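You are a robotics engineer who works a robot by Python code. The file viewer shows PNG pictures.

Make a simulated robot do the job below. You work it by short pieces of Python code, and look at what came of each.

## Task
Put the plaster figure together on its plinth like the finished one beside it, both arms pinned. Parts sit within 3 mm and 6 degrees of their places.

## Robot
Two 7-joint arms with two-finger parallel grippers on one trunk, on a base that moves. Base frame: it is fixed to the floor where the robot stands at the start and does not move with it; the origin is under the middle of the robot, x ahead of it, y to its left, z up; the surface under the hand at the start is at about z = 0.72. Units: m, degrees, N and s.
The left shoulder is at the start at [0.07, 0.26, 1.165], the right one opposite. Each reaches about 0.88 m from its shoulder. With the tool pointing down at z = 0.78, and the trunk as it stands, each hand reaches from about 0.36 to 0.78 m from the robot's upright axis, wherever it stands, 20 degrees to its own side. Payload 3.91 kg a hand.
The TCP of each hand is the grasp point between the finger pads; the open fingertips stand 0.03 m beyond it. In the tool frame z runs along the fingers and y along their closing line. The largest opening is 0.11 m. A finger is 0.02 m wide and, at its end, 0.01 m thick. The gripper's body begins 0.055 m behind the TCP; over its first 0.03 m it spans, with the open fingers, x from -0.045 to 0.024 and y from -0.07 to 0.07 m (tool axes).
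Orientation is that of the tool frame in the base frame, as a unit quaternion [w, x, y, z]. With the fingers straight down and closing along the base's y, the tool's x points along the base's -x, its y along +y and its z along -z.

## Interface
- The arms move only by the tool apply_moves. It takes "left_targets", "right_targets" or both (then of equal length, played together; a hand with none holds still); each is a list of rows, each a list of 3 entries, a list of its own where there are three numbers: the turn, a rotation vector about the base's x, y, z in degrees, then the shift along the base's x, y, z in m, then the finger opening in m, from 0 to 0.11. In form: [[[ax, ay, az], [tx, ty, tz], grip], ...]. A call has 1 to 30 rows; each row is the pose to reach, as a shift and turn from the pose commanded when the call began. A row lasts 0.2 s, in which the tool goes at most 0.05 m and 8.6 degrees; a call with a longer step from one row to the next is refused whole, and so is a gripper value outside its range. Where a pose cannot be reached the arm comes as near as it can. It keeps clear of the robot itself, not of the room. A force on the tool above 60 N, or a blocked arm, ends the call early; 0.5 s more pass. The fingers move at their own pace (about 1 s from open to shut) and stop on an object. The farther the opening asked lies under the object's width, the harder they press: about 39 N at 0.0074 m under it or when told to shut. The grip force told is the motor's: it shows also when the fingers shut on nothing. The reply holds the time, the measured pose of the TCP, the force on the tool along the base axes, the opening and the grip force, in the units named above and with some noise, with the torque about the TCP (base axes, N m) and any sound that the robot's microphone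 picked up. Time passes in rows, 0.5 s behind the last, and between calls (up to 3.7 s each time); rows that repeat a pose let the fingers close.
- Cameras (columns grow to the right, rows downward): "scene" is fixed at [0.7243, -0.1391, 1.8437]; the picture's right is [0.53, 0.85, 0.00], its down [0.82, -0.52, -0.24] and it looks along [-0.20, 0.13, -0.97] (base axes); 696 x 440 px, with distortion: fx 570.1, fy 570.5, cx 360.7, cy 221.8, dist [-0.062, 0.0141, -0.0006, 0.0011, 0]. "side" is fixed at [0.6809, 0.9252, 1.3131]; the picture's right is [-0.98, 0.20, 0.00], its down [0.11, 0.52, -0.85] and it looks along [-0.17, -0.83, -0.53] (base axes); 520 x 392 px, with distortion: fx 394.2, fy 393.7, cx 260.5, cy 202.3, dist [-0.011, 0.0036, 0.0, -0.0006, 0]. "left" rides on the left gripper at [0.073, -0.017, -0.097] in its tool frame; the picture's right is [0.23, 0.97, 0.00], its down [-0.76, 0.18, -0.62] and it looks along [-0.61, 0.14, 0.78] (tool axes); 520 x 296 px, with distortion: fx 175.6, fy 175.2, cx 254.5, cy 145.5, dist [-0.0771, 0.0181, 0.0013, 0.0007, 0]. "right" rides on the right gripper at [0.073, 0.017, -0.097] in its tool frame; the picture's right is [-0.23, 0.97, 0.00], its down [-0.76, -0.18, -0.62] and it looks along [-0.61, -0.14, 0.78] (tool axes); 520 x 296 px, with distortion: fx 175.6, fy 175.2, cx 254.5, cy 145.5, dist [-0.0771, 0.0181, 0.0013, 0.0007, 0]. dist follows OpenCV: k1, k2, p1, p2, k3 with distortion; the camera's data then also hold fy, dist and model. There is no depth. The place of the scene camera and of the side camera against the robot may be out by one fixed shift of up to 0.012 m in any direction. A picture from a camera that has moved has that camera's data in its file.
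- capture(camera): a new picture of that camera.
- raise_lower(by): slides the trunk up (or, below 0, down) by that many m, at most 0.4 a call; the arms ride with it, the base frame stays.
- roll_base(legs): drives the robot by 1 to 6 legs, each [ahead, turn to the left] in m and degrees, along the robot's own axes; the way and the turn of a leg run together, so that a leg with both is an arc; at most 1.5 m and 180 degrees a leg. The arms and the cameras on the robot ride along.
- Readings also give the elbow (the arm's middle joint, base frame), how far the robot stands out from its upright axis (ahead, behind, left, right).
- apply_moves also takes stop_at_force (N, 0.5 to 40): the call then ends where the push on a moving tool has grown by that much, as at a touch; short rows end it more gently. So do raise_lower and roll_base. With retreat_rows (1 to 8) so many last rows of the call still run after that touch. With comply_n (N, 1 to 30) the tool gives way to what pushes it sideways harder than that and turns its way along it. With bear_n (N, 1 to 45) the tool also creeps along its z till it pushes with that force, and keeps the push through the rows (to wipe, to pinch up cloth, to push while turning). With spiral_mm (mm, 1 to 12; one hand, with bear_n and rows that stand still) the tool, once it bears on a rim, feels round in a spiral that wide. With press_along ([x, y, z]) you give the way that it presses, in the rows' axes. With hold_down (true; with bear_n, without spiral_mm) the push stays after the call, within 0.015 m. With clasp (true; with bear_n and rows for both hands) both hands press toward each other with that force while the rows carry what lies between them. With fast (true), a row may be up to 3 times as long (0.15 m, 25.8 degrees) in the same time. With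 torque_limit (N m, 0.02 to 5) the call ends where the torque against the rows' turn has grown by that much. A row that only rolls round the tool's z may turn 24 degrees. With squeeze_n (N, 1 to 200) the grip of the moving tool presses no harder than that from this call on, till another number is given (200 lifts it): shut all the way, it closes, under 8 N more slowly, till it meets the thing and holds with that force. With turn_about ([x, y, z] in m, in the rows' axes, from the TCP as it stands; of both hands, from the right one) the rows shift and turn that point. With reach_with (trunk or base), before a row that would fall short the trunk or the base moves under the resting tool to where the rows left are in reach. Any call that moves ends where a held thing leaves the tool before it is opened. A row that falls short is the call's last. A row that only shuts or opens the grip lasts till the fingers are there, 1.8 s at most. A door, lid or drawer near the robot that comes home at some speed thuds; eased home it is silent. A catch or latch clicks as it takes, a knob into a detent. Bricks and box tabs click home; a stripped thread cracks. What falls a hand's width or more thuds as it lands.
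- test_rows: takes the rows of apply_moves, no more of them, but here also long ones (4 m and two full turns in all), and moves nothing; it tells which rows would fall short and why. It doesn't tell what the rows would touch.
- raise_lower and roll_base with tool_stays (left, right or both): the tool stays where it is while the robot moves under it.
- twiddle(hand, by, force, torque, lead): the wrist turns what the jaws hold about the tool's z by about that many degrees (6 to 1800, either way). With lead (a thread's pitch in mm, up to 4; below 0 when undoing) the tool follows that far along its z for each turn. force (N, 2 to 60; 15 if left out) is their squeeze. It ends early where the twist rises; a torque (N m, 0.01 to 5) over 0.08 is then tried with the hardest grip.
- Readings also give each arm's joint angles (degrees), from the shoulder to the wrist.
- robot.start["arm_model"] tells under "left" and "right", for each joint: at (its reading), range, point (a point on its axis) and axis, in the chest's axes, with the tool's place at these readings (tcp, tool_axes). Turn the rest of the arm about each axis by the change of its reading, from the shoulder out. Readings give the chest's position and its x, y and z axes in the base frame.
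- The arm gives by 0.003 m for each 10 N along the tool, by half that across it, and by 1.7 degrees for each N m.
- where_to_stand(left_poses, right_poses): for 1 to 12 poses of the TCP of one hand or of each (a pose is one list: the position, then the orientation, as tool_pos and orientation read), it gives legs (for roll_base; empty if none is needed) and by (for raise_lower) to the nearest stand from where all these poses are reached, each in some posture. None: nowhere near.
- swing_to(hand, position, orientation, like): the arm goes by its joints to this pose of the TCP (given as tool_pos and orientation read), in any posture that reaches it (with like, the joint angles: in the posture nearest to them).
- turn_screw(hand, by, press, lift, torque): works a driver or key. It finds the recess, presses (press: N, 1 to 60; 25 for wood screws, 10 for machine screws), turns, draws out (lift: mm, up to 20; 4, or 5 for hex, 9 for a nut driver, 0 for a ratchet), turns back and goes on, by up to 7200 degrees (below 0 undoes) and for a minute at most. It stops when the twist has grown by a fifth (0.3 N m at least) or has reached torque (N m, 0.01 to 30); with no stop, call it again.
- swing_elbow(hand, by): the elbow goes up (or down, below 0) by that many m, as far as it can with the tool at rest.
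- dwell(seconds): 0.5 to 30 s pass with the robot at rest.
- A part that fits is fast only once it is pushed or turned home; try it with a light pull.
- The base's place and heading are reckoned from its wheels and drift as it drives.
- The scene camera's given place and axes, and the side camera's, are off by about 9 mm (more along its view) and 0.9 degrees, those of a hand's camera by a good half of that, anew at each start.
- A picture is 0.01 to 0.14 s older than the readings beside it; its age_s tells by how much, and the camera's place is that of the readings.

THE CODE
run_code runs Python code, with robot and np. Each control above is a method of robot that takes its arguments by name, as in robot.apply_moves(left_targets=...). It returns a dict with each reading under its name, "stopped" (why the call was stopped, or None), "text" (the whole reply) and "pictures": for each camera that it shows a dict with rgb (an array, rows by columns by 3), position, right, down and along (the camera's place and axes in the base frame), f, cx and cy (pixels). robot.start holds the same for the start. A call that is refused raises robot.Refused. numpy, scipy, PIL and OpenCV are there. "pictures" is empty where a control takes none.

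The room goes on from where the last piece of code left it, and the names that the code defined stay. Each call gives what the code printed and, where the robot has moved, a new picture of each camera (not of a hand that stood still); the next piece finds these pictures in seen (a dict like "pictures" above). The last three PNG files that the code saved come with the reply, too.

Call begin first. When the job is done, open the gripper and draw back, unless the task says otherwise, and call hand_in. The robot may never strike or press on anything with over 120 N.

Request:
begin()

```text
The code runs in /workdir/runs/start0.
time: 0.0
left_tool_pos: [0.3159, -0.0142, 1.018]
left_orientation: [0.0, 0.0, 1.0, 0.001]
left_wrist_force: [1.1, 0.6, -0.1]
left_ft_torque: [0.0, 0.0, -0.01]
left_opening: 0.1099
left_grasp_force: 0.0
left_joint angles: [122.4, -3.8, -95.8, 125.7, -63.9, 21.4, -137.2]
left_elbow: [0.3902, 0.2056, 1.364]
right_tool_pos: [0.4719, -0.4597, 1.1001]
right_orientation: [0.0, 0.0, 1.0, 0.0]
right_wrist_force: [-0.7, -0.1, 0.2]
right_ft_torque: [0.03, 0.01, 0.01]
right_opening: 0.11
right_grasp_force: 0.0
right_joint angles: [-25.1, 141.3, 16.5, 103.3, -58.8, 39.2, 134.0]
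right_elbow: [0.221, -0.4906, 1.4228]
trunk travel left (down, up): [-0.675, 0.265]
robot x, y, heading: [0.0014, -0.0001, 0.0]
stands out: [0.525, 0.284, 0.323, 0.571]
chest position: [0.0001, -0.0002, 1.1655]
chest axes: [[1.0, 0.0, -0.0001], [0.0, 1.0, 0.0002], [0.0001, -0.0002, 1.0]]
at 0 s; pictures: scene, right, left, side
```

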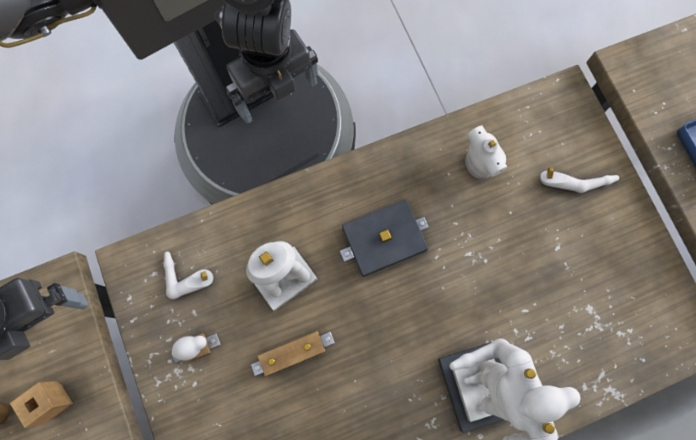

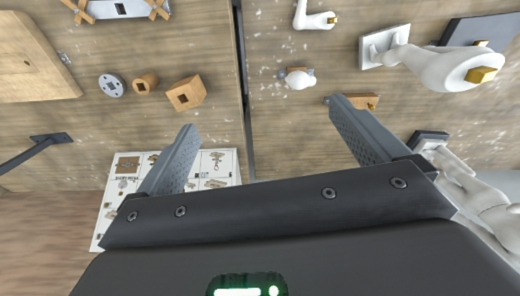

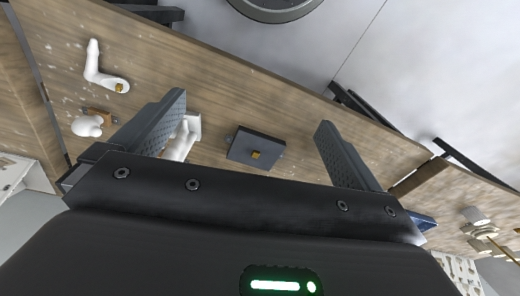

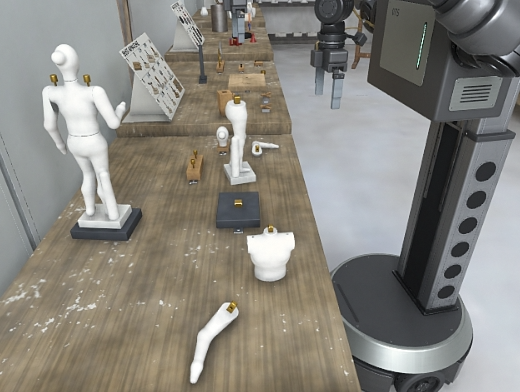

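```python
import cv2, os
from PIL import Image
print(robot.start.keys())
P=robot.start['pictures']
for k,v in P.items():
    print(k,{a:(b if a!='rgb' else b.shape) for a,b in v.items()})
def crop(p,x0,y0,x1,y1,s,name):
    im=Image.fromarray(p['rgb'][y0:y1,x0:x1]).resize((int((x1-x0)*s),int((y1-y0)*s)),Image.BICUBIC)
    im.save(name)
crop(P['scene'],130,190,450,400,4,'a.png')
crop(P['scene'],420,100,660,440,3,'b.png')
crop(P['side'],20,20,320,392,3,'c.png')
print(robot.start['arm_model'])
print(os.getcwd())
```

```text
dict_keys(['stopped', 'text', 'time', 'left_tool_pos', 'left_orientation', 'left_wrist_force', 'left_ft_torque', 'left_opening', 'left_grasp_force', 'left_joint angles', 'left_elbow', 'right_tool_pos', 'right_orientation', 'right_wrist_force', 'right_ft_torque', 'right_opening', 'right_grasp_force', 'right_joint angles', 'right_elbow', 'trunk travel left (down, up)', 'robot x, y, heading', 'stands out', 'chest position', 'chest axes', 'pictures', 'arm_model'])
scene {'position': array([ 0.7243, -0.1391,  1.8437]), 'right': array([0.5312, 0.8472, 0.    ]), 'down': array([ 0.8223, -0.5156, -0.2407]), 'along': array([-0.2039,  0.1278, -0.9706]), 'f': 570.1, 'cx': 360.7, 'cy': 221.8, 'fy': 570.5, 'dist': array([-0.062 ,  0.0141, -0.0006,  0.0011,  0.    ]), 'model': 'radial', 'age_s': 0.041, 'rgb': (440, 696, 3)}
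right {'position': array([ 0.3983, -0.4425,  1.1986]), 'right': array([2.276e-01, 9.737e-01, 4.000e-04]), 'down': array([ 0.7619, -0.1784,  0.6226]), 'along': array([ 0.6064, -0.1413, -0.7825]), 'f': 175.6, 'cx': 254.5, 'cy': 145.5, 'fy': 175.2, 'dist': array([-0.0771,  0.0181,  0.0013,  0.0007,  0.    ]), 'model': 'radial', 'age_s': 0.052, 'rgb': (296, 520, 3)}
left {'position': array([ 0.2432, -0.0298,  1.1148]), 'right': array([-2.286e-01,  9.735e-01,  4.000e-04]), 'down': array([0.7614, 0.1786, 0.6232]), 'along': array([ 0.6066,  0.1428, -0.7821]), 'f': 175.6, 'cx': 254.5, 'cy': 145.5, 'fy': 175.2, 'dist': array([-0.0771,  0.0181,  0.0013,  0.0007,  0.    ]), 'model': 'radial', 'age_s': 0.037, 'rgb': (296, 520, 3)}
side {'position': array([0.6809, 0.9252, 1.3131]), 'right': array([-0.9789,  0.2042,  0.    ]), 'down': array([ 0.1091,  0.5227, -0.8455]), 'along': array([-0.1727, -0.8277, -0.5339]), 'f': 394.2, 'cx': 260.5, 'cy': 202.3, 'fy': 393.7, 'dist': array([-0.011 ,  0.0036,  0.    , -0.0006,  0.    ]), 'model': 'radial', 'age_s': 0.055, 'rgb': (392, 520, 3)}
{'left': {'at': [122.44, -3.76, -95.76, 125.66, -63.93, 21.41, -137.2], 'range': [[-66.0, 170.0], [-23.0, 147.0], [-147.0, 147.0], [2.0, 144.0], [-84.0, 84.0], [-115.0, 115.0], [-172.0, 172.0]], 'point': [[0.0698, 0.188, 0.0], [0.0698, 0.2604, 0.0], [0.1654, 0.253, 0.0608], [0.3884, 0.2048, 0.1989], [0.2955, 0.0069, 0.1153], [0.3163, -0.0123, 0.0432], [0.3163, -0.0124, -0.0118]], 'axis': [[0.0, -1.0, 0.0002], [-0.5366, 0.0002, 0.8438], [-0.842, 0.0654, -0.5355], [0.5394, 0.0999, -0.8361], [-0.6834, 0.6319, -0.3655], [0.6789, 0.7343, 0.0001], [-0.0004, 0.0003, 1.0]], 'slides': [False, False, False, False, False, False, False], 'tcp': [0.3163, -0.0124, -0.1468], 'tool_axes': [[-1.0, -0.0007, -0.0004], [-0.0007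, 1.0, -0.0003], [0.0004, -0.0003, -1.0]]}, 'right': {'at': [-25.08, 141.28, 16.49, 103.26, -58.83, 39.15, 133.98], 'range': [[-66.0, 170.0], [-23.0, 147.0], [-147.0, 147.0], [2.0, 144.0], [-84.0, 84.0], [-115.0, 115.0], [-172.0, 172.0]], 'point': [[0.0698, -0.1875, 0.0001], [0.0698, -0.2599, 0.0001], [0.1074, -0.3309, 0.0804], [0.2242, -0.4897, 0.26], [0.4365, -0.4236, 0.1865], [0.4705, -0.4589, 0.1264], [0.4705, -0.4589, 0.0714]], 'axis': [[0.0, -1.0, 0.0002], [-0.9057, 0.0001, 0.4238], [0.3307, -0.6254, 0.7068], [-0.003, 0.7483, 0.6634], [0.5384, -0.5579, 0.6316], [0.7195, 0.6945, 0.0], [0.0003, -0.0002, -1.0]], 'slides': [False, False, False, False, False, False, False], 'tcp': [0.4705, -0.4589, -0.0636], 'tool_axes': [[-1.0, 0.0, -0.0003], [0.0, 1.0, -0.0002], [0.0003, -0.0002, -1.0]]}}
/workdir/runs/start0
at 0 s; pictures: a.png, b.png, c.png
```

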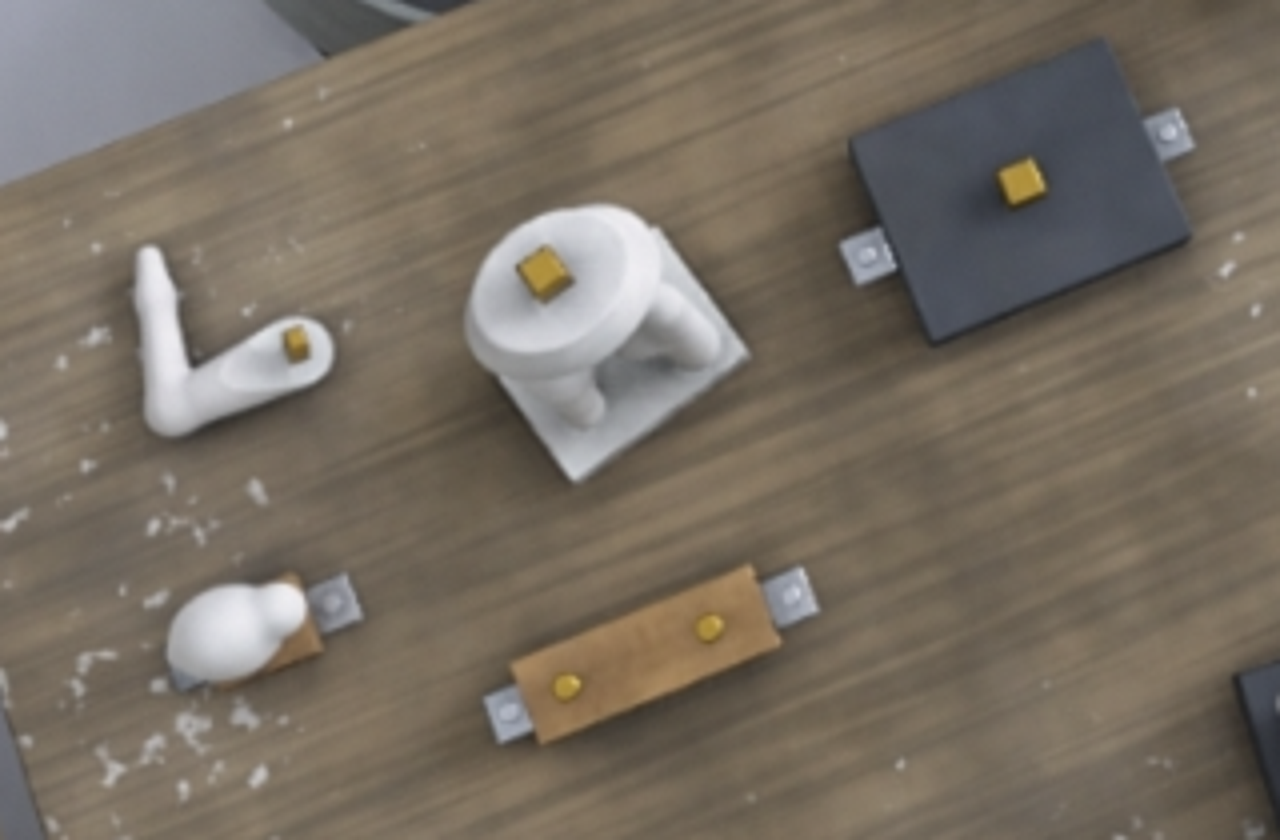

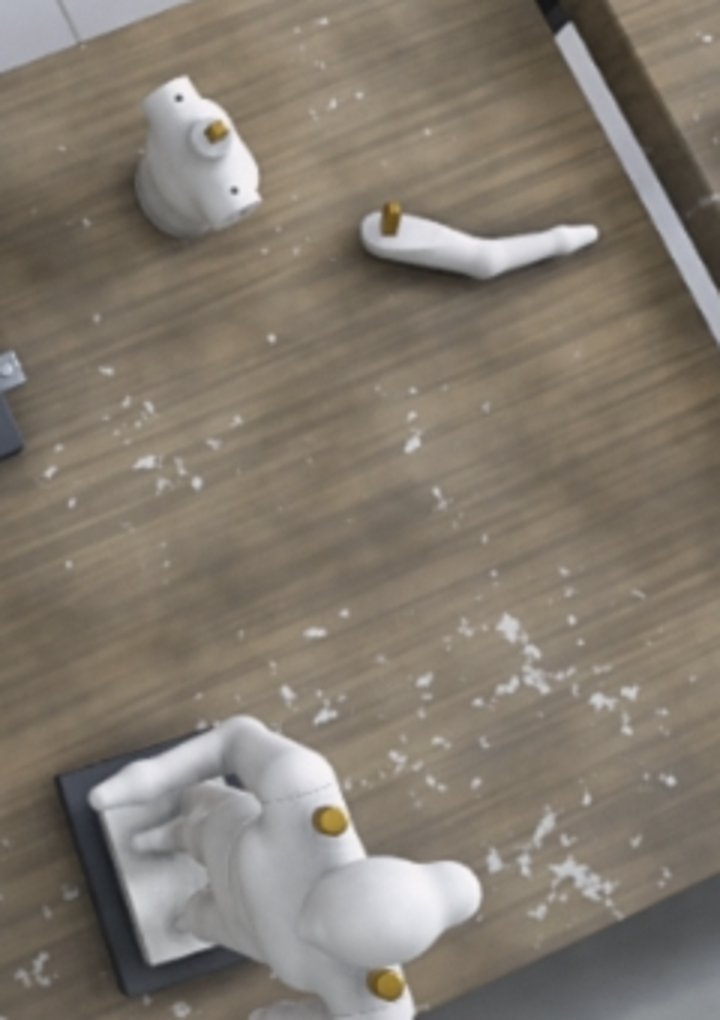

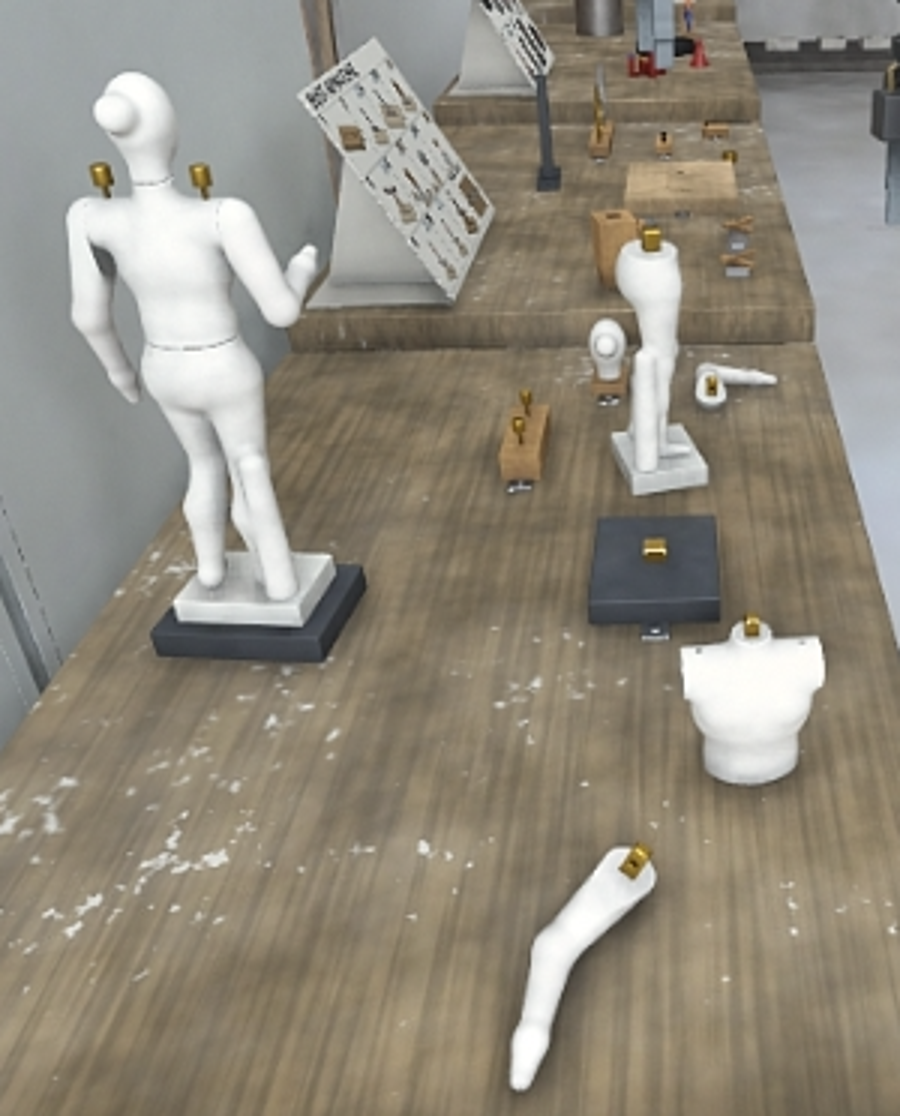

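```python
from scipy.spatial.transform import Rotation as Rot
np.set_printoptions(precision=4,suppress=True,linewidth=150)
def Kof(p): return np.array([[p['f'],0,p['cx']],[0,p.get('fy',p['f']),p['cy']],[0,0,1.]])
def Rof(p): return np.array([p['right'],p['down'],p['along']])
def ray(p,uv):
    n=cv2.undistortPointsIter(np.array([[uv]],float),Kof(p),np.array(p['dist'],float),None,None,(3,50,1e-9))[0,0]
    d=Rof(p).T@np.array([n[0],n[1],1]); return np.array(p['position'],float),d/np.linalg.norm(d)
def proj(p,X):
    X=np.atleast_2d(np.array(X,float)); c=(X-np.array(p['position']))@Rof(p).T
    uv=cv2.projectPoints(c,np.zeros(3),np.zeros(3),Kof(p),np.array(p['dist'],float))[0][:,0]
    return uv if len(uv)>1 else uv[0]
def onz(p,uv,z):
    o,d=ray(p,uv); return o+d*(z-o[2])/d[2]
def tri(*obs):
    A=np.zeros((3,3));b=np.zeros(3);rs=[]
    for p,uv in obs:
        o,d=ray(p,uv);M=np.eye(3)-np.outer(d,d);A+=M;b+=M@o;rs.append((o,M))
    X=np.linalg.solve(A,b); return X,[round(float(np.linalg.norm(M@(X-o))),4) for o,M in rs]
S,D=P['scene'],P['side']
pts={'plinthpeg':((385.3,235.3),(238.2,201)),
'legpeg':((266,257.5),(237.3,97.5)),
'neckpeg':((492,143.3),(270.7,226.5)),
'pinL':((307.3,346.8),(192.7,160.5)),
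'pinR':((271.8,361.5),(195.3,151.5)),
'armApeg':((550.5,170),(234.3,303)),
'armBpeg':((204,274),(257.3,146.5)),
'armAtip':((618,178),(193.5,381)),
'armBtip':((167.3,253),(278,146.5)),
'fpin1':((530,373.5),(87,75.5)),
'fpin2':((549,428),(53.3,75.3)),
'hole1':((479.6,132.6),(288.5,234)),
'hole2':((498,163.3),(252.8,237)),
'plc1':((428,247.5),(216.5,219)),
'plc2':((405.5,199.5),(259.5,219)),
'plc3':((342.5,225),(258.7,192)),
'plc4':((363,274.5),(219.3,192.5)),
}
for k,(a,b) in pts.items(): print(k,*tri((S,a),(D,b)))
```

```text
plinthpeg [0.5496 0.0311 0.7494] [0.0063, 0.0063]
legpeg [ 0.5141 -0.18    0.9655] [0.0042, 0.0042]
neckpeg [0.5206 0.2835 0.8383] [0.005, 0.005]
pinL [ 0.6544 -0.2078  0.7657] [0.0069, 0.0069]
pinR [ 0.6421 -0.2776  0.7637] [0.0066, 0.0066]
armApeg [0.6141 0.3908 0.747 ] [0.0066, 0.0066]
armBpeg [ 0.428  -0.3092  0.7489] [0.0068, 0.0068]
armAtip [0.7018 0.5184 0.7155] [0.0074, 0.0074]
armBtip [ 0.3422 -0.3569  0.7201] [0.0062, 0.0062]
fpin1 [0.8574 0.0371 1.0988] [0.0064, 0.0064]
fpin2 [0.926  0.0194 1.0978] [0.0075, 0.0075]
hole1 [0.4836 0.2859 0.8147] [0.0038, 0.0038]
hole2 [0.5564 0.2798 0.8142] [0.0063, 0.0063]
plc1 [0.6145 0.0909 0.74  ] [0.0072, 0.0072]
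plc2 [0.5068 0.1075 0.7362] [0.0062, 0.0062]
plc3 [ 0.4826 -0.0279  0.7349] [0.0048, 0.0048]
plc4 [ 0.5913 -0.046   0.7362] [0.0072, 0.0072]
at 0 s; pictures: none, as the robot has not moved
```

```python
import pickle, time
def q2R(q): return Rot.from_quat([q[1],q[2],q[3],q[0]]).as_matrix()
def R2q(R):
    q=Rot.from_matrix(R).as_quat(); return [float(q[3]),float(q[0]),float(q[1]),float(q[2])]
def rv(v): return Rot.from_rotvec(np.radians(np.array(v,float))).as_matrix()
def Rx(a): return rv([a,0,0])
def Ry(a): return rv([0,a,0])
def Rz(a): return rv([0,0,a])
def rvec(R): return np.degrees(Rot.from_matrix(R).as_rotvec())
R0=np.array([[-1.,0,0],[0,1,0],[0,0,-1]])
r=robot.capture(camera='left')
print(r['text']); print(r.keys())
for i in range(5):
    r=robot.capture(camera='left'); p=r['pictures']['left']
    print(r.get('left_tool_pos'),r.get('left_orientation'),p['position'],p['right'],p['along'],r.get('time'))
t=robot.test_rows(left_targets=[[[0,0,0],[0.1,0.25,0.0],0.11]]); print(t)
```

```text
taken
dict_keys(['stopped', 'text', 'taken', 'pictures'])
None None [ 0.2432 -0.0298  1.1148] [-0.2286  0.9735  0.0004] [ 0.6066  0.1428 -0.7821] None
None None [ 0.2432 -0.0298  1.1148] [-0.2286  0.9735  0.0004] [ 0.6066  0.1428 -0.7821] None
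None None [ 0.2432 -0.0298  1.1148] [-0.2286  0.9735  0.0004] [ 0.6066  0.1428 -0.7821] None
None None [ 0.2432 -0.0298  1.1148] [-0.2286  0.9735  0.0004] [ 0.6066  0.1428 -0.7821] None
None None [ 0.2432 -0.0298  1.1148] [-0.2286  0.9735  0.0004] [ 0.6066  0.1428 -0.7821] None
{'stopped': None, 'text': 'left hand would fall short: row 1 (row 1: joint 7 at its end (1 is at the shoulder); short by 0.024 m and 0.0 degrees; the last pose is in reach with the trunk moved by -0.15 m; with reach_with the robot looks for a place from which the rows are in reach)', 'left hand would fall short': 'row 1 (row 1: joint 7 at its end (1 is at the shoulder); short by 0.024 m and 0.0 degrees; the last pose is in reach with the trunk moved by -0.15 m; with reach_with the robot looks for a place from which the rows are in reach)', 'pictures': {}}
at 0 s; pictures: scene, side
```

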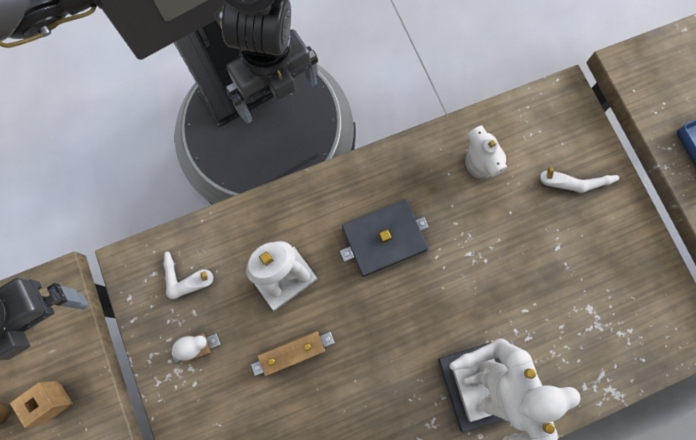

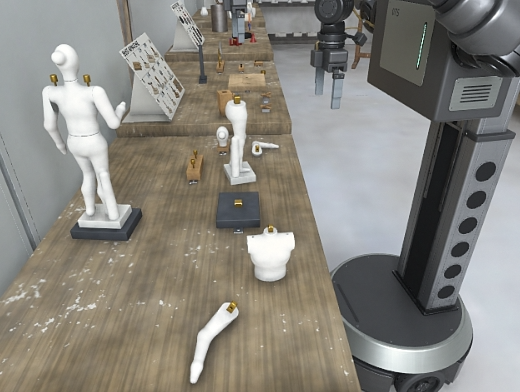

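```python
from scipy.optimize import least_squares
AM=robot.start['arm_model']
ST={k:v for k,v in robot.start.items() if k not in('pictures','arm_model')}
def rod(a,t):
    K=np.array([[0,-a[2],a[1]],[a[2],0,-a[0]],[-a[1],a[0],0]]); return np.eye(3)+np.sin(t)*K+(1-np.cos(t))*K@K
for h in AM:
    AM[h]['ax']=np.array([np.array(a)/np.linalg.norm(a) for a in AM[h]['axis']]); AM[h]['pt']=np.array(AM[h]['point']); AM[h]['rg']=np.array(AM[h]['range'])
def fk(h,q,chest=None,allp=False):
    m=AM[h]; R=np.eye(3); t=np.zeros(3); ps=[]
    c=np.array(ST['chest position']) if chest is None else np.array(chest)
    CA=np.array(ST['chest axes']).T
    for i in range(7):
        ps.append(CA@(R@m['pt'][i]+t)+c)
        Ri=rod(m['ax'][i],np.radians(q[i]-m['at'][i])); ti=m['pt'][i]-Ri@m['pt'][i]
        t=R@ti+t; R=R@Ri
    p=CA@(R@np.array(m['tcp'])+t)+c; RR=CA@R@np.array(m['tool_axes']).T
    return (p,RR,np.array(ps)) if allp else (p,RR)
def ik(h,p,R,q0,chest=None,w=0.002):
    rg=AM[h]['rg']; mid=rg.mean(1); half=(rg[:,1]-rg[:,0])/2
    def f(q):
        pp,RR=fk(h,q,chest)
        return np.r_[(pp-p)*10,Rot.from_matrix(RR@R.T).as_rotvec()*2,w*10*((q-mid)/half)**3]
    s=least_squares(f,np.clip(q0,rg[:,0]+.1,rg[:,1]-.1),bounds=(rg[:,0],rg[:,1]),x_scale=50,max_nfev=100)
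    e=np.linalg.norm(s.fun[:6]); return s.x,e,np.min(np.minimum(s.x-rg[:,0],rg[:,1]-s.x))
def iks(h,p,R,chest=None,n=12,show=True):
    rg=AM[h]['rg']; out=[]; rs=np.random.RandomState(0)
    for i in range(n):
        q,e,mg=ik(h,np.array(p,float),R,rs.uniform(rg[:,0]*.8,rg[:,1]*.8),chest)
        if e<0.02 and not any(np.abs(q-o[0]).max()<15 for o in out): out.append((q,e,mg))
    out.sort(key=lambda o:-o[2])
    if show:
        for q,e,mg in out: print('  ',h,np.round(q),round(e,4),'margin',round(mg),'elbow',np.round(fk(h,q,chest,True)[2][3],2))
        if not out: print('   none')
    return out
t0=time.time()
for h,p in [('left',[0.45,0.28,0.98]),('left',[0.55,0.03,1.1]),('left',[0.55,0.3,0.8]),('right',[0.5,-0.3,0.95]),('right',[0.55,0.03,1.1])]:
    print(h,p); iks(h,p,R0)
print(time.time()-t0)
```

```text
left [0.45, 0.28, 0.98]
   left [ 123.   39. -122.  123.  -68.   16.  170.] 0.0004 margin 2 elbow [0.34 0.48 1.32]
left [0.55, 0.03, 1.1]
   left [ 139.   -8. -142.   84.  -33.   53. -172.] 0.0005 margin 0 elbow [0.33 0.19 1.43]
left [0.55, 0.3, 0.8]
   left [  91.   35. -114.   89.  -67.    1.  144.] 0.0002 margin 17 elbow [0.4  0.45 1.16]
right [0.5, -0.3, 0.95]
   right [ 116.   39. -122.  110.  -69.   14.  158.] 0.0002 margin 14 elbow [ 0.36 -0.48  1.29]
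right [0.55, 0.03, 1.1]
   right [ 136.  -15. -138.   75.  -36.   57. -171.] 0.0005 margin 1 elbow [ 0.34 -0.14  1.41]
4.5558762550354
at 0 s; pictures: none, as the robot has not moved
```

```python
LOG=[]
def upd(r,tag=None,quiet=False):
    for k,v in r.items():
        if k not in('pictures','text'): ST[k]=v
    ST['text']=r.get('text')
    if r.get('stopped'): print('STOPPED:',r['stopped'])
    extra={k:v for k,v in r.items() if k not in robot.start and k!='pictures'}
    if extra and not quiet: print('EXTRA',extra)
    return r
def pose(h): return np.array(ST[h+'_tool_pos'],float),q2R(ST[h+'_orientation'])
def show(h):
    p,R=pose(h); print(h,'p',p,'z',np.round(R[:,2],3),'y',np.round(R[:,1],3),'F',ST[h+'_wrist_force'],'T',ST[h+'_ft_torque'],'open',ST[h+'_opening'],'gf',ST[h+'_grasp_force'],'q',ST[h+'_joint angles'])
GR={'left':0.11,'right':0.11}
def mkrows(h,dp,dR=None,grip=None,step=0.03,astep=6,hold=0,nmin=1):
    dp=np.array(dp,float); w=np.zeros(3) if dR is None else (rvec(dR) if np.ndim(dR)==2 else np.array(dR,float))
    n=int(max(nmin,np.ceil(np.linalg.norm(dp)/step),np.ceil(np.linalg.norm(w)/astep)))
    g=GR[h] if grip is None else grip
    rows=[[(w*i/n).tolist(),(dp*i/n).tolist(),float(g)] for i in range(1,n+1)]
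    return rows+[rows[-1]]*hold
def rel(h,dp,dR=None,grip=None,step=0.03,astep=6,hold=0,nmin=1,test=True,**kw):
    rows=mkrows(h,dp,dR,grip,step,astep,hold,nmin)
    assert len(rows)<=30,len(rows)
    if test:
        t=robot.test_rows(**{h+'_targets':rows})
        if 'short' in t['text']: raise RuntimeError(t['text'])
    if grip is not None: GR[h]=grip
    return upd(robot.apply_moves(**{h+'_targets':rows},**kw))
def goto(h,p,R=None,**kw):
    p0,Rc=pose(h)
    return rel(h,np.array(p,float)-p0,None if R is None else R@Rc.T,**kw)
def swing(h,p,R,like=None):
    kw={} if like is None else {'like':[float(x) for x in like]}
    return upd(robot.swing_to(hand=h,position=[float(x) for x in p],orientation=R2q(R),**kw))
SH={}
def snap(h,name,n=1):
    ps=[robot.capture(camera=h)['pictures'][h] for i in range(n)]
    p=dict(ps[-1]); 
    if n>1: p['rgb']=np.mean([x['rgb'].astype(float) for x in ps],0).round().astype(np.uint8)
    p['cam']=h
    if h in GR: p['tool']=pose(h); p['open']=ST[h+'_opening']; p['q']=ST[h+'_joint angles']
    SH[name]=p; return p
def big(p,name='a.png',s=2.5,box=None):
    if isinstance(p,str): p=SH[p]
    H,W=p['rgb'].shape[:2]
    crop(p,*(box or (0,0,W,H)),s,name)
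print(robot.test_rows(left_targets=[[[0,0,0],[0.0,0.0,0.01],0.11]]))
for yaw in (-90,-45,0,45,90,180):
    print(yaw); iks('left',[0.5,0.3,0.93],Rz(yaw)@R0,n=8); iks('right',[0.5,-0.33,0.9],Rz(yaw)@R0,n=8)
```

```text
{'stopped': None, 'text': 'every row is in reach', 'every row is in reach': '', 'pictures': {}}
-90
   left [ 114.   38. -124.  110.  -67.   12.   69.] 0.0001 margin 17 elbow [0.36 0.47 1.28]
   left [123. -21. 140. 112.  45.  16.  96.] 0.0003 margin 2 elbow [0.39 0.15 1.34]
   right [ 110.   42. -124.  108.  -67.    8. -117.] 0.0001 margin 17 elbow [ 0.35 -0.5   1.25]
-45
   left [ 114.   38. -123.  110.  -67.   12.  114.] 0.0001 margin 17 elbow [0.36 0.48 1.28]
   left [124. -20. 142. 112.  44.  16. 141.] 0.0004 margin 3 elbow [0.39 0.15 1.35]
   right [ 112.   42. -126.  108.  -65.    9. -161.] 0.0002 margin 11 elbow [ 0.36 -0.49  1.26]
0
   left [ 113.   39. -122.  110.  -68.   11.  158.] 0.0002 margin 14 elbow [0.36 0.48 1.27]
   right [ 109.   43. -121.  108.  -69.    8.  153.] 0.0002 margin 15 elbow [ 0.35 -0.5   1.25]
45
   left [ 116.   38. -126.  110.  -65.   12. -156.] 0.0002 margin 16 elbow [0.36 0.47 1.29]
   right [ 110.   42. -123.  108.  -67.    8.  108.] 0.0001 margin 17 elbow [ 0.35 -0.5   1.25]
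   right [118. -17. 138. 110.  46.  13. 138.] 0.0003 margin 6 elbow [ 0.41 -0.17  1.32]
90
   left [ 115.   38. -124.  110.  -66.   12. -111.] 0.0001 margin 18 elbow [0.36 0.47 1.28]
   right [ 110.   42. -123.  108.  -67.    8.   63.] 0.0001 margin 17 elbow [ 0.35 -0.5   1.25]
   right [117. -18. 136. 110.  48.  13.  94.] 0.0003 margin 5 elbow [ 0.41 -0.16  1.31]
180
   left [ 114.   38. -124.  110.  -67.   12.  -21.] 0.0001 margin 17 elbow [0.36 0.47 1.28]
   right [ 110.   42. -123.  108.  -67.    8.  -27.] 0.0001 margin 17 elbow [ 0.35 -0.5   1.25]
   right [117. -18. 136. 110.  48.  13.   4.] 0.0003 margin 5 elbow [ 0.41 -0.16  1.31]
at 0 s; pictures: scene, side
```

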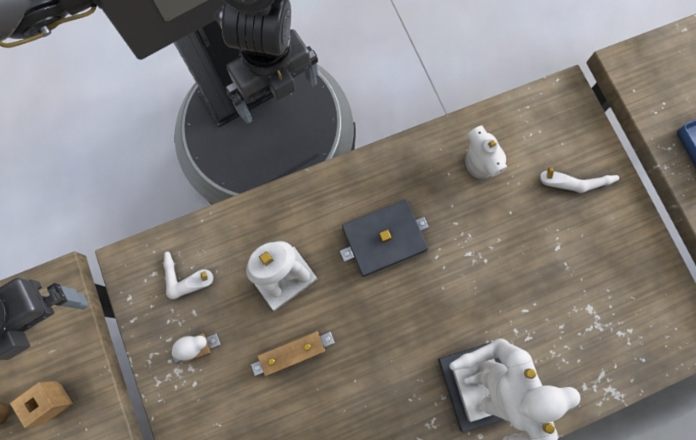

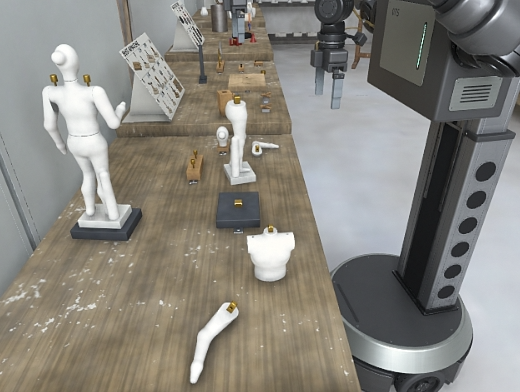

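```python
r=upd(robot.raise_lower(by=0.12)); print(r['text'])
r=swing('left',[0.50,0.38,1.08],Rz(-90)@R0,like=[114,38,-124,110,-67,12,69]); print(r['text'])
r=swing('right',[0.47,-0.40,1.15],Rz(90)@R0,like=[110,42,-123,108,-67,8,63]); print(r['text'])
for h in GR:
    print(fk(h,ST[h+'_joint angles'])[0]-pose(h)[0])
snap('left','L0');snap('right','R0')
```

```text
time: 2.0
left_tool_pos: [0.3177, -0.0134, 1.137]
left_orientation: [0.0, 0.0, 1.0, 0.001]
left_wrist_force: [0.0, -1.6, 1.1]
left_ft_torque: [0.04, 0.0, 0.03]
left_opening: 0.1099
left_grasp_force: 0.1
left_joint angles: [122.4, -3.9, -95.8, 125.6, -63.9, 21.4, -137.2]
left_elbow: [0.3894, 0.2027, 1.4824]
right_tool_pos: [0.4726, -0.4605, 1.2187]
right_orientation: [0.0, 0.0, 1.0, 0.001]
right_wrist_force: [0.6, 0.4, -0.3]
right_ft_torque: [-0.03, 0.02, 0.0]
right_opening: 0.11
right_grasp_force: 0.0
right_joint angles: [-25.1, 141.3, 16.3, 103.3, -58.6, 39.2, 134.0]
right_elbow: [0.2233, -0.4892, 1.5431]
trunk travel left (down, up): [-0.795, 0.145]
robot x, y, heading: [0.0014, -0.0001, 0.0]
stands out: [0.526, 0.284, 0.323, 0.571]
chest position: [0.0013, -0.0003, 1.2846]
chest axes: [[1.0, 0.0, -0.0006], [0.0, 1.0, 0.0005], [0.0006, -0.0005, 1.0]]
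time: 6.1
left_tool_pos: [0.5003, 0.3807, 1.0801]
left_orientation: [-0.002, 0.707, 0.707, 0.0]
left_wrist_force: [0.7, 0.2, 0.5]
left_ft_torque: [0.01, 0.04, -0.01]
left_opening: 0.1099
left_grasp_force: 0.1
left_joint angles: [118.7, 47.7, -124.2, 106.1, -73.3, 14.9, 54.7]
left_elbow: [0.3179, 0.5245, 1.4018]
right_tool_pos: [0.4716, -0.4596, 1.2213]
right_orientation: [0.0, 0.0, 1.0, 0.0]
right_wrist_force: [0.3, -0.6, 1.1]
right_ft_torque: [0.0, -0.03, 0.01]
right_opening: 0.11
right_grasp_force: 0.1
right_joint angles: [-25.2, 141.3, 16.3, 103.3, -58.6, 39.0, 134.1]
right_elbow: [0.2241, -0.4887, 1.5445]
trunk travel left (down, up): [-0.795, 0.145]
robot x, y, heading: [0.0014, -0.0001, 0.0]
stands out: [0.571, 0.284, 0.605, 0.571]
chest position: [-0.0004, -0.0, 1.2862]
chest axes: [[1.0, 0.0, -0.0003], [0.0, 1.0, 0.0002], [0.0003, -0.0002, 1.0]]
time: 11.9
left_tool_pos: [0.5001, 0.3802, 1.08]
left_orientation: [-0.002, 0.709, 0.705, 0.0]
left_wrist_force: [-0.6, -0.2, -0.3]
left_ft_torque: [0.04, 0.02, 0.02]
left_opening: 0.1099
left_grasp_force: 0.1
left_joint angles: [119.8, 47.3, -125.7, 106.3, -72.3, 15.4, 55.0]
left_elbow: [0.3175, 0.5199, 1.4029]
right_tool_pos: [0.4692, -0.4005, 1.1493]
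right_orientation: [0.0, 0.708, -0.706, -0.003]
right_wrist_force: [0.0, 1.1, 1.0]
right_ft_torque: [0.0, 0.0, 0.01]
right_opening: 0.11
right_grasp_force: 0.1
right_joint angles: [131.6, 51.2, -126.6, 110.7, -79.0, 22.4, 53.3]
right_elbow: [0.2737, -0.54, 1.4425]
trunk travel left (down, up): [-0.795, 0.145]
robot x, y, heading: [0.0014, -0.0001, 0.0]
stands out: [0.57, 0.284, 0.603, 0.621]
chest position: [0.0008, 0.0003, 1.2839]
chest axes: [[1.0, 0.0, -0.0002], [0.0, 1.0, -0.0001], [0.0002, 0.0001, 1.0]]
[ 0.0008  0.0003 -0.0003]
[0.0008 0.0006 0.0005]
at 12 s; pictures: scene, right, left, side
```

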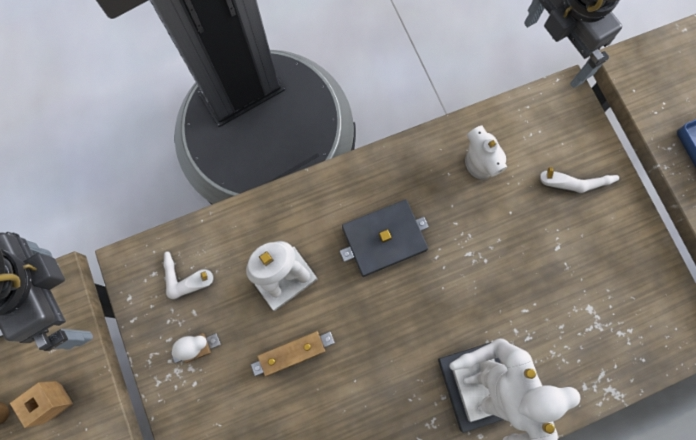

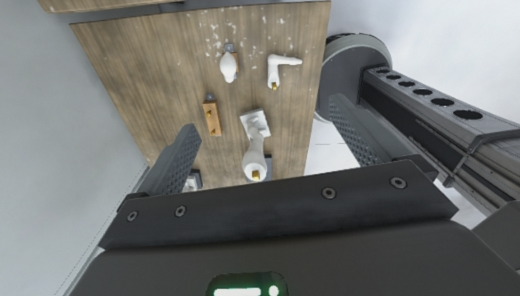

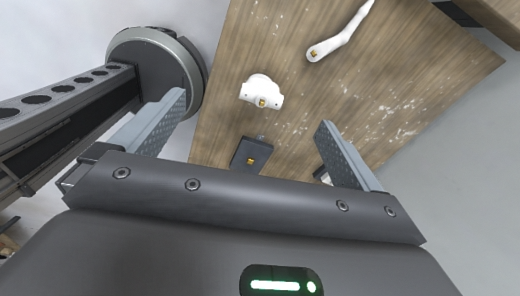

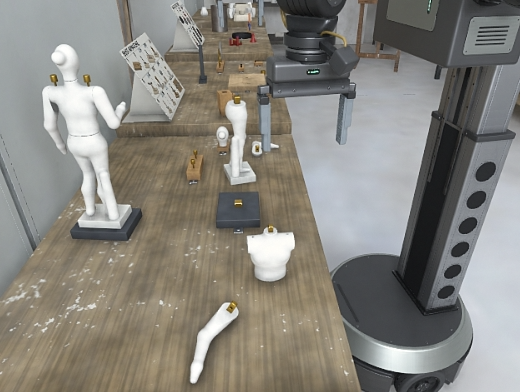

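```python
snap('scene','S0',6); snap('side','D0',6)
CAMP={'left':np.array([0.073,-0.017,-0.097]),'right':np.array([0.073,0.017,-0.097])}
def lookpos(h,target,dist,R,ang=20):
    # target seen ang degrees off the tool z toward the TCP
    c=CAMP[h]; u=-c[:2]/np.linalg.norm(c[:2]); d=np.r_[u*np.sin(np.radians(ang)),np.cos(np.radians(ang))]
    return np.array(target)-R@(c+d*dist)
def look(h,name,target,dist,R,ang=20,zmin=0.78):
    p=lookpos(h,target,dist,R,ang); assert p[2]>zmin,p
    goto(h,p,R,hold=1); return snap(h,name,2)
look('left','L1',[0.64,0.43,0.73],0.30,Rz(-90)@R0)
look('left','L2',[0.63,0.42,0.73],0.19,Rz(-90)@R0)
goto('left',pose('left')[0]+[0,0,0.12])
look('left','L3',[0.52,0.283,0.82],0.20,Rz(-90)@R0,ang=28)
show('left')
big('L1','a.png');big('L2','b.png');big('L3','c.png')
```

```text
EXTRA {"left joints allow a turn about the tool's z of": [210.0, -180.0]}
EXTRA {"left joints allow a turn about the tool's z of": [210.0, -170.0]}
EXTRA {"left joints allow a turn about the tool's z of": [210.0, -160.0]}
EXTRA {"left joints allow a turn about the tool's z of": [240.0, -120.0]}
left p [0.518  0.2986 0.8988] z [ 0.    -0.006 -1.   ] y [1. 0. 0.] F [0.5, 0.1, -0.4] T [0.01, 0.02, -0.03] open 0.1099 gf 0.0 q [87.2, 37.7, -112.1, 95.2, -66.2, -4.1, 56.9]
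at 18 s; pictures: scene, left, side, a.png, b.png, c.png
```

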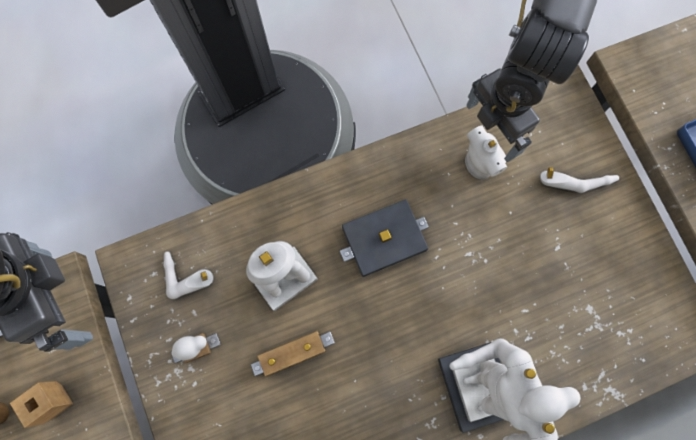

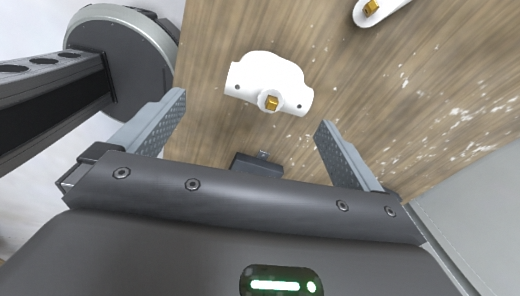

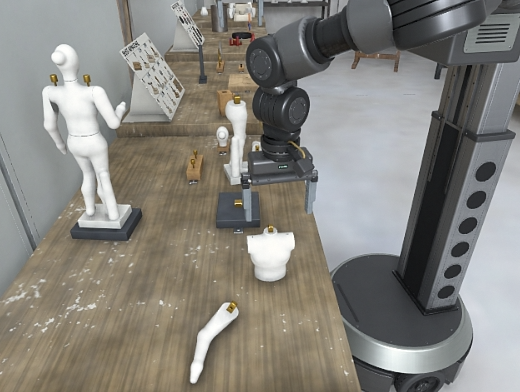

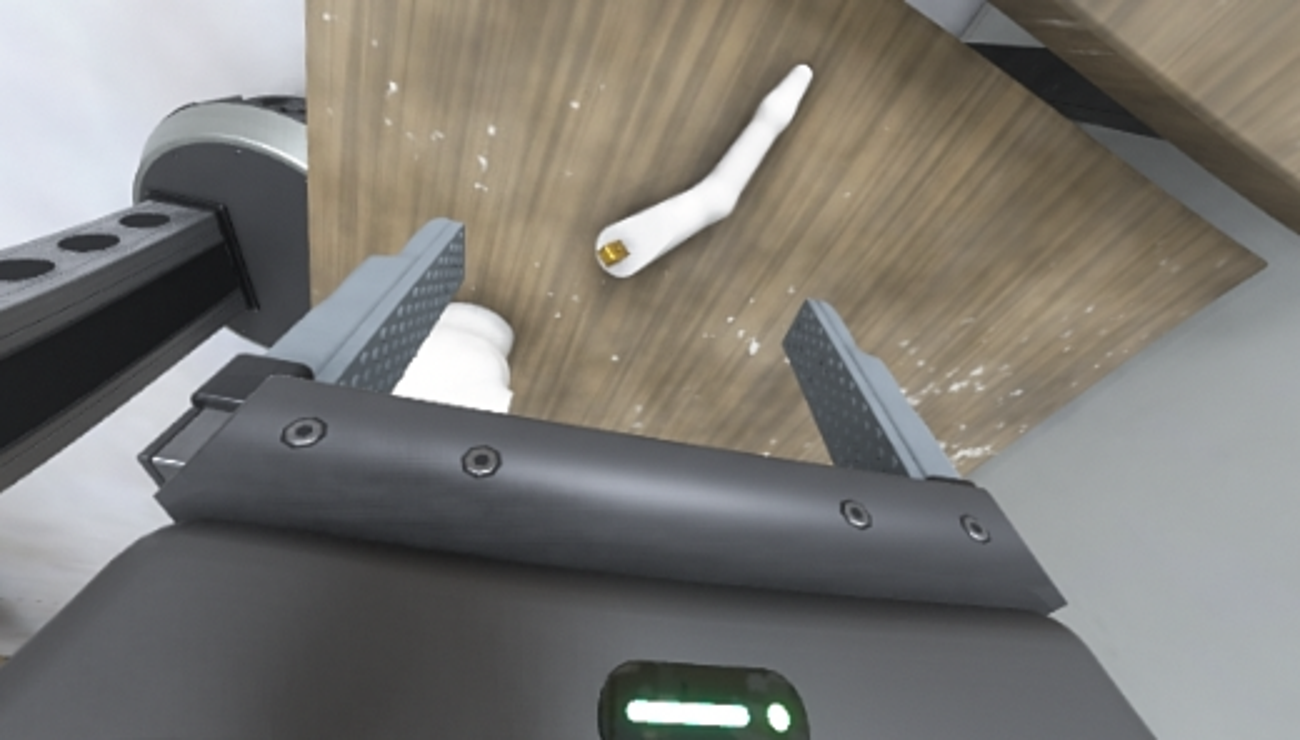

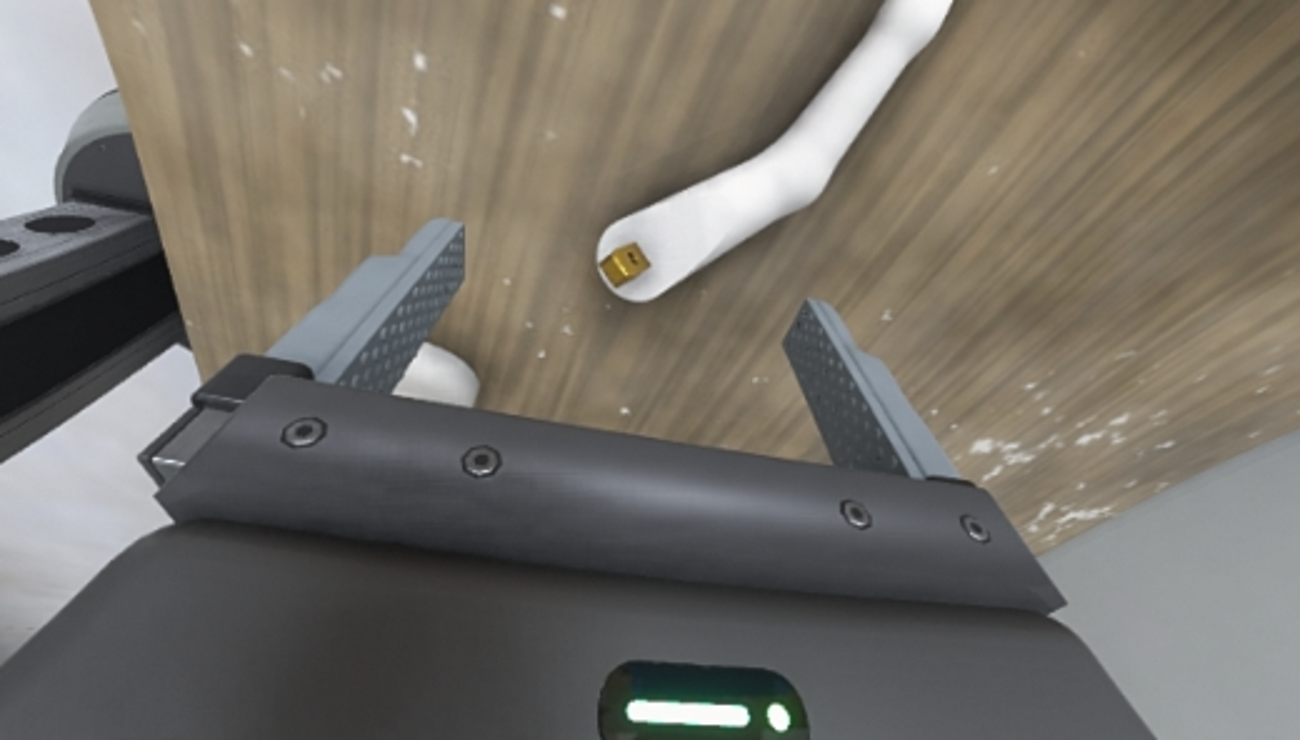

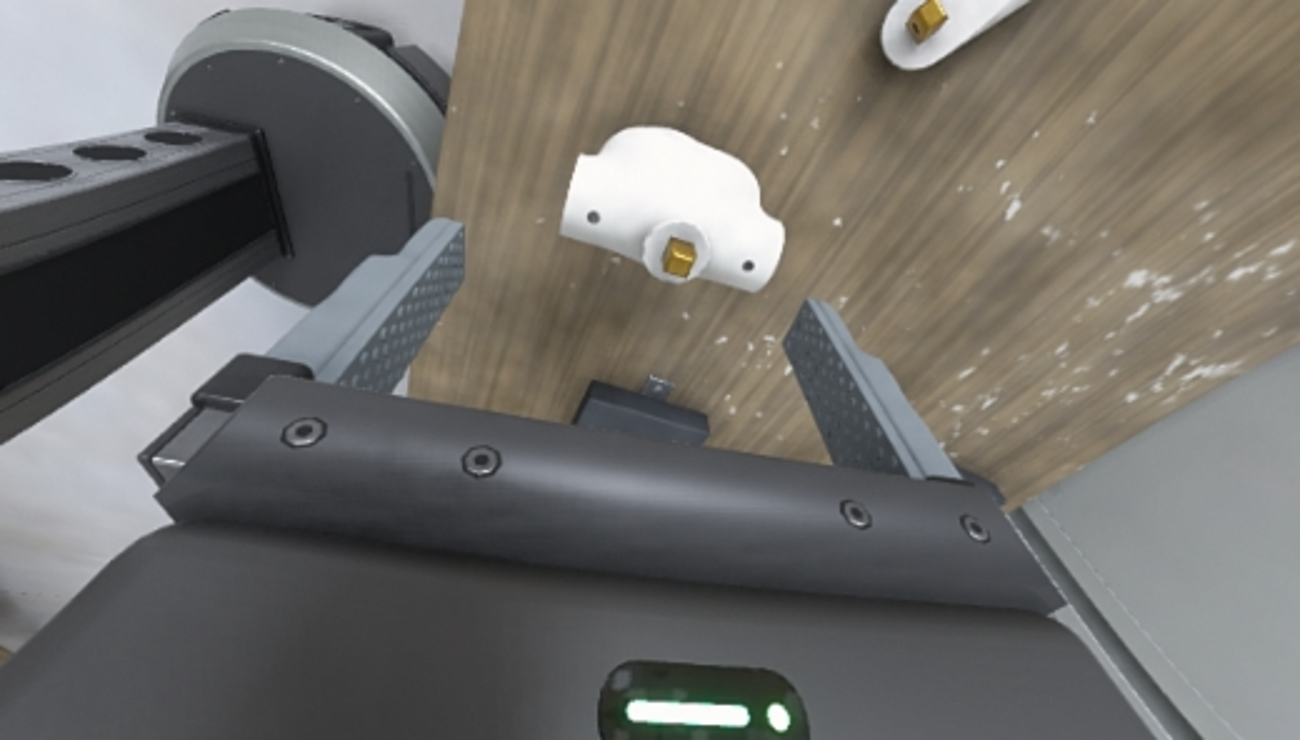

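```python
def upd(r,tag=None,quiet=False):
    for k,v in r.items():
        if k not in('pictures','text'): ST[k]=v
    ST['text']=r.get('text')
    if r.get('stopped'): print('STOPPED:',r['stopped'])
    extra={k:v for k,v in r.items() if k not in robot.start and k!='pictures' and 'joints allow' not in k}
    if extra and not quiet: print('EXTRA',extra)
    return r
def sheet(names,fn,box=(130,0,390,170),s=2,cols=3):
    ims=[]
    for n in names:
        p=SH[n]; im=cv2.resize(p['rgb'][box[1]:box[3],box[0]:box[2]],None,fx=s,fy=s,interpolation=cv2.INTER_CUBIC).copy()
        cv2.putText(im,n,(4,16),0,0.6,(255,0,0),2); ims.append(im)
    while len(ims)%cols: ims.append(np.zeros_like(ims[0]))
    Image.fromarray(np.vstack([np.hstack(ims[i:i+cols]) for i in range(0,len(ims),cols)])).save(fn)
i=4
for yaw in (-45,0,-135,-180,-225,-270):
    look('left','L%d'%i,[0.52,0.283,0.81],0.205,Rz(yaw)@R0,ang=25); i+=1
    show('left')
goto('left',[0.64,0.42,0.92])
for yaw in (-270,-225,-180,-135,-45):
    look('left','L%d'%i,[0.635,0.42,0.73],0.23,Rz(yaw)@R0,ang=22,zmin=0.83); i+=1
    show('left')
sheet(['L%d'%k for k in range(4,10)],'a.png'); sheet(['L%d'%k for k in range(10,i)],'b.png')
```

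```text
left p [0.5091 0.2909 0.8991] z [ 0.001 -0.003 -1.   ] y [ 0.703  0.711 -0.001] F [-0.5, 0.4, 0.3] T [0.01, 0.0, 0.0] open 0.1099 gf 0.0 q [85.2, 38.2, -107.1, 97.6, -70.5, -6.2, 104.1]
left p [0.5077 0.2798 0.8982] z [-0.002  0.002 -1.   ] y [0.002 1.    0.002] F [0.1, -0.6, 0.4] T [0.03, -0.01, -0.04] open 0.1099 gf 0.0 q [84.5, 37.1, -105.9, 97.8, -71.5, -6.9, 150.1]
left p [0.5264 0.2931 0.8999] z [-0.002  0.004 -1.   ] y [ 0.706 -0.708 -0.004] F [-0.5, 0.4, 0.4] T [-0.03, 0.03, 0.02] open 0.1099 gf 0.1 q [95.1, 33.3, -124.8, 95.4, -58.0, 1.4, 16.0]
left p [0.5322 0.2856 0.8975] z [ 0.002 -0.    -1.   ] y [-0.002 -1.    -0.   ] F [0.1, -0.5, -0.9] T [0.01, -0.01, 0.0] open 0.1099 gf 0.0 q [95.5, 31.6, -126.6, 94.2, -56.0, 2.3, -28.4]
left p [0.5299 0.2762 0.8997] z [ 0.001  0.002 -1.   ] y [-0.707 -0.707 -0.002] F [-0.1, -0.4, -0.2] T [0.02, 0.02, -0.03] open 0.1099 gf 0.0 q [95.7, 30.9, -126.1, 95.2, -56.6, 2.0, -71.6]
left p [0.5221 0.2725 0.8979] z [ 0.001  0.004 -1.   ] y [-1.     0.003 -0.001] F [0.1, 0.3, -0.7] T [0.0, -0.01, -0.02] open 0.1099 gf 0.0 q [95.1, 31.1, -124.9, 96.9, -57.6, 0.5, -115.5]
left p [0.636  0.4088 0.845 ] z [-0.003 -0.    -1.   ] y [-1.    -0.003  0.003] F [-0.1, -0.2, 0.0] T [0.02, -0.01, 0.02] open 0.1099 gf 0.2 q [83.9, 25.2, -130.6, 45.3, -53.0, 24.3, -149.6]
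left p [0.6457 0.413  0.8467] z [-0.003  0.003 -1.   ] y [-0.705 -0.709 -0.   ] F [-0.1, 0.4, -0.1] T [-0.01, -0.02, 0.01] open 0.1099 gf 0.1 q [79.6, 22.4, -120.7, 31.9, -61.8, 22.8, -117.0]
left p [0.6459 0.4236 0.8468] z [ 0.     0.002 -1.   ] y [ 0.    -1.    -0.002] F [0.0, 0.0, -0.1] T [0.01, 0.02, -0.02] open 0.1099 gf 0.1 q [76.7, 20.0, -113.3, 20.4, -67.3, 20.6, -82.8]
left p [0.6415 0.428  0.8453] z [-0.003 -0.003 -1.   ] y [ 0.705 -0.709  0.   ] F [1.2, -0.6, 0.1] T [0.0, 0.0, -0.03] open 0.1099 gf 0.0 q [75.8, 20.7, -106.4, 18.2, -70.1, 15.5, -42.9]
left p [0.6255 0.4282 0.8472] z [-0.005  0.004 -1.   ] y [ 0.709  0.705 -0.   ] F [-0.5, -0.2, 0.6] T [0.0, -0.05, 0.02] open 0.1099 gf 0.0 q [70.4, 28.4, -74.3, 29.1, -77.8, -13.6, 41.9]
at 46 s; pictures: scene, left, side, a.png, b.png
```

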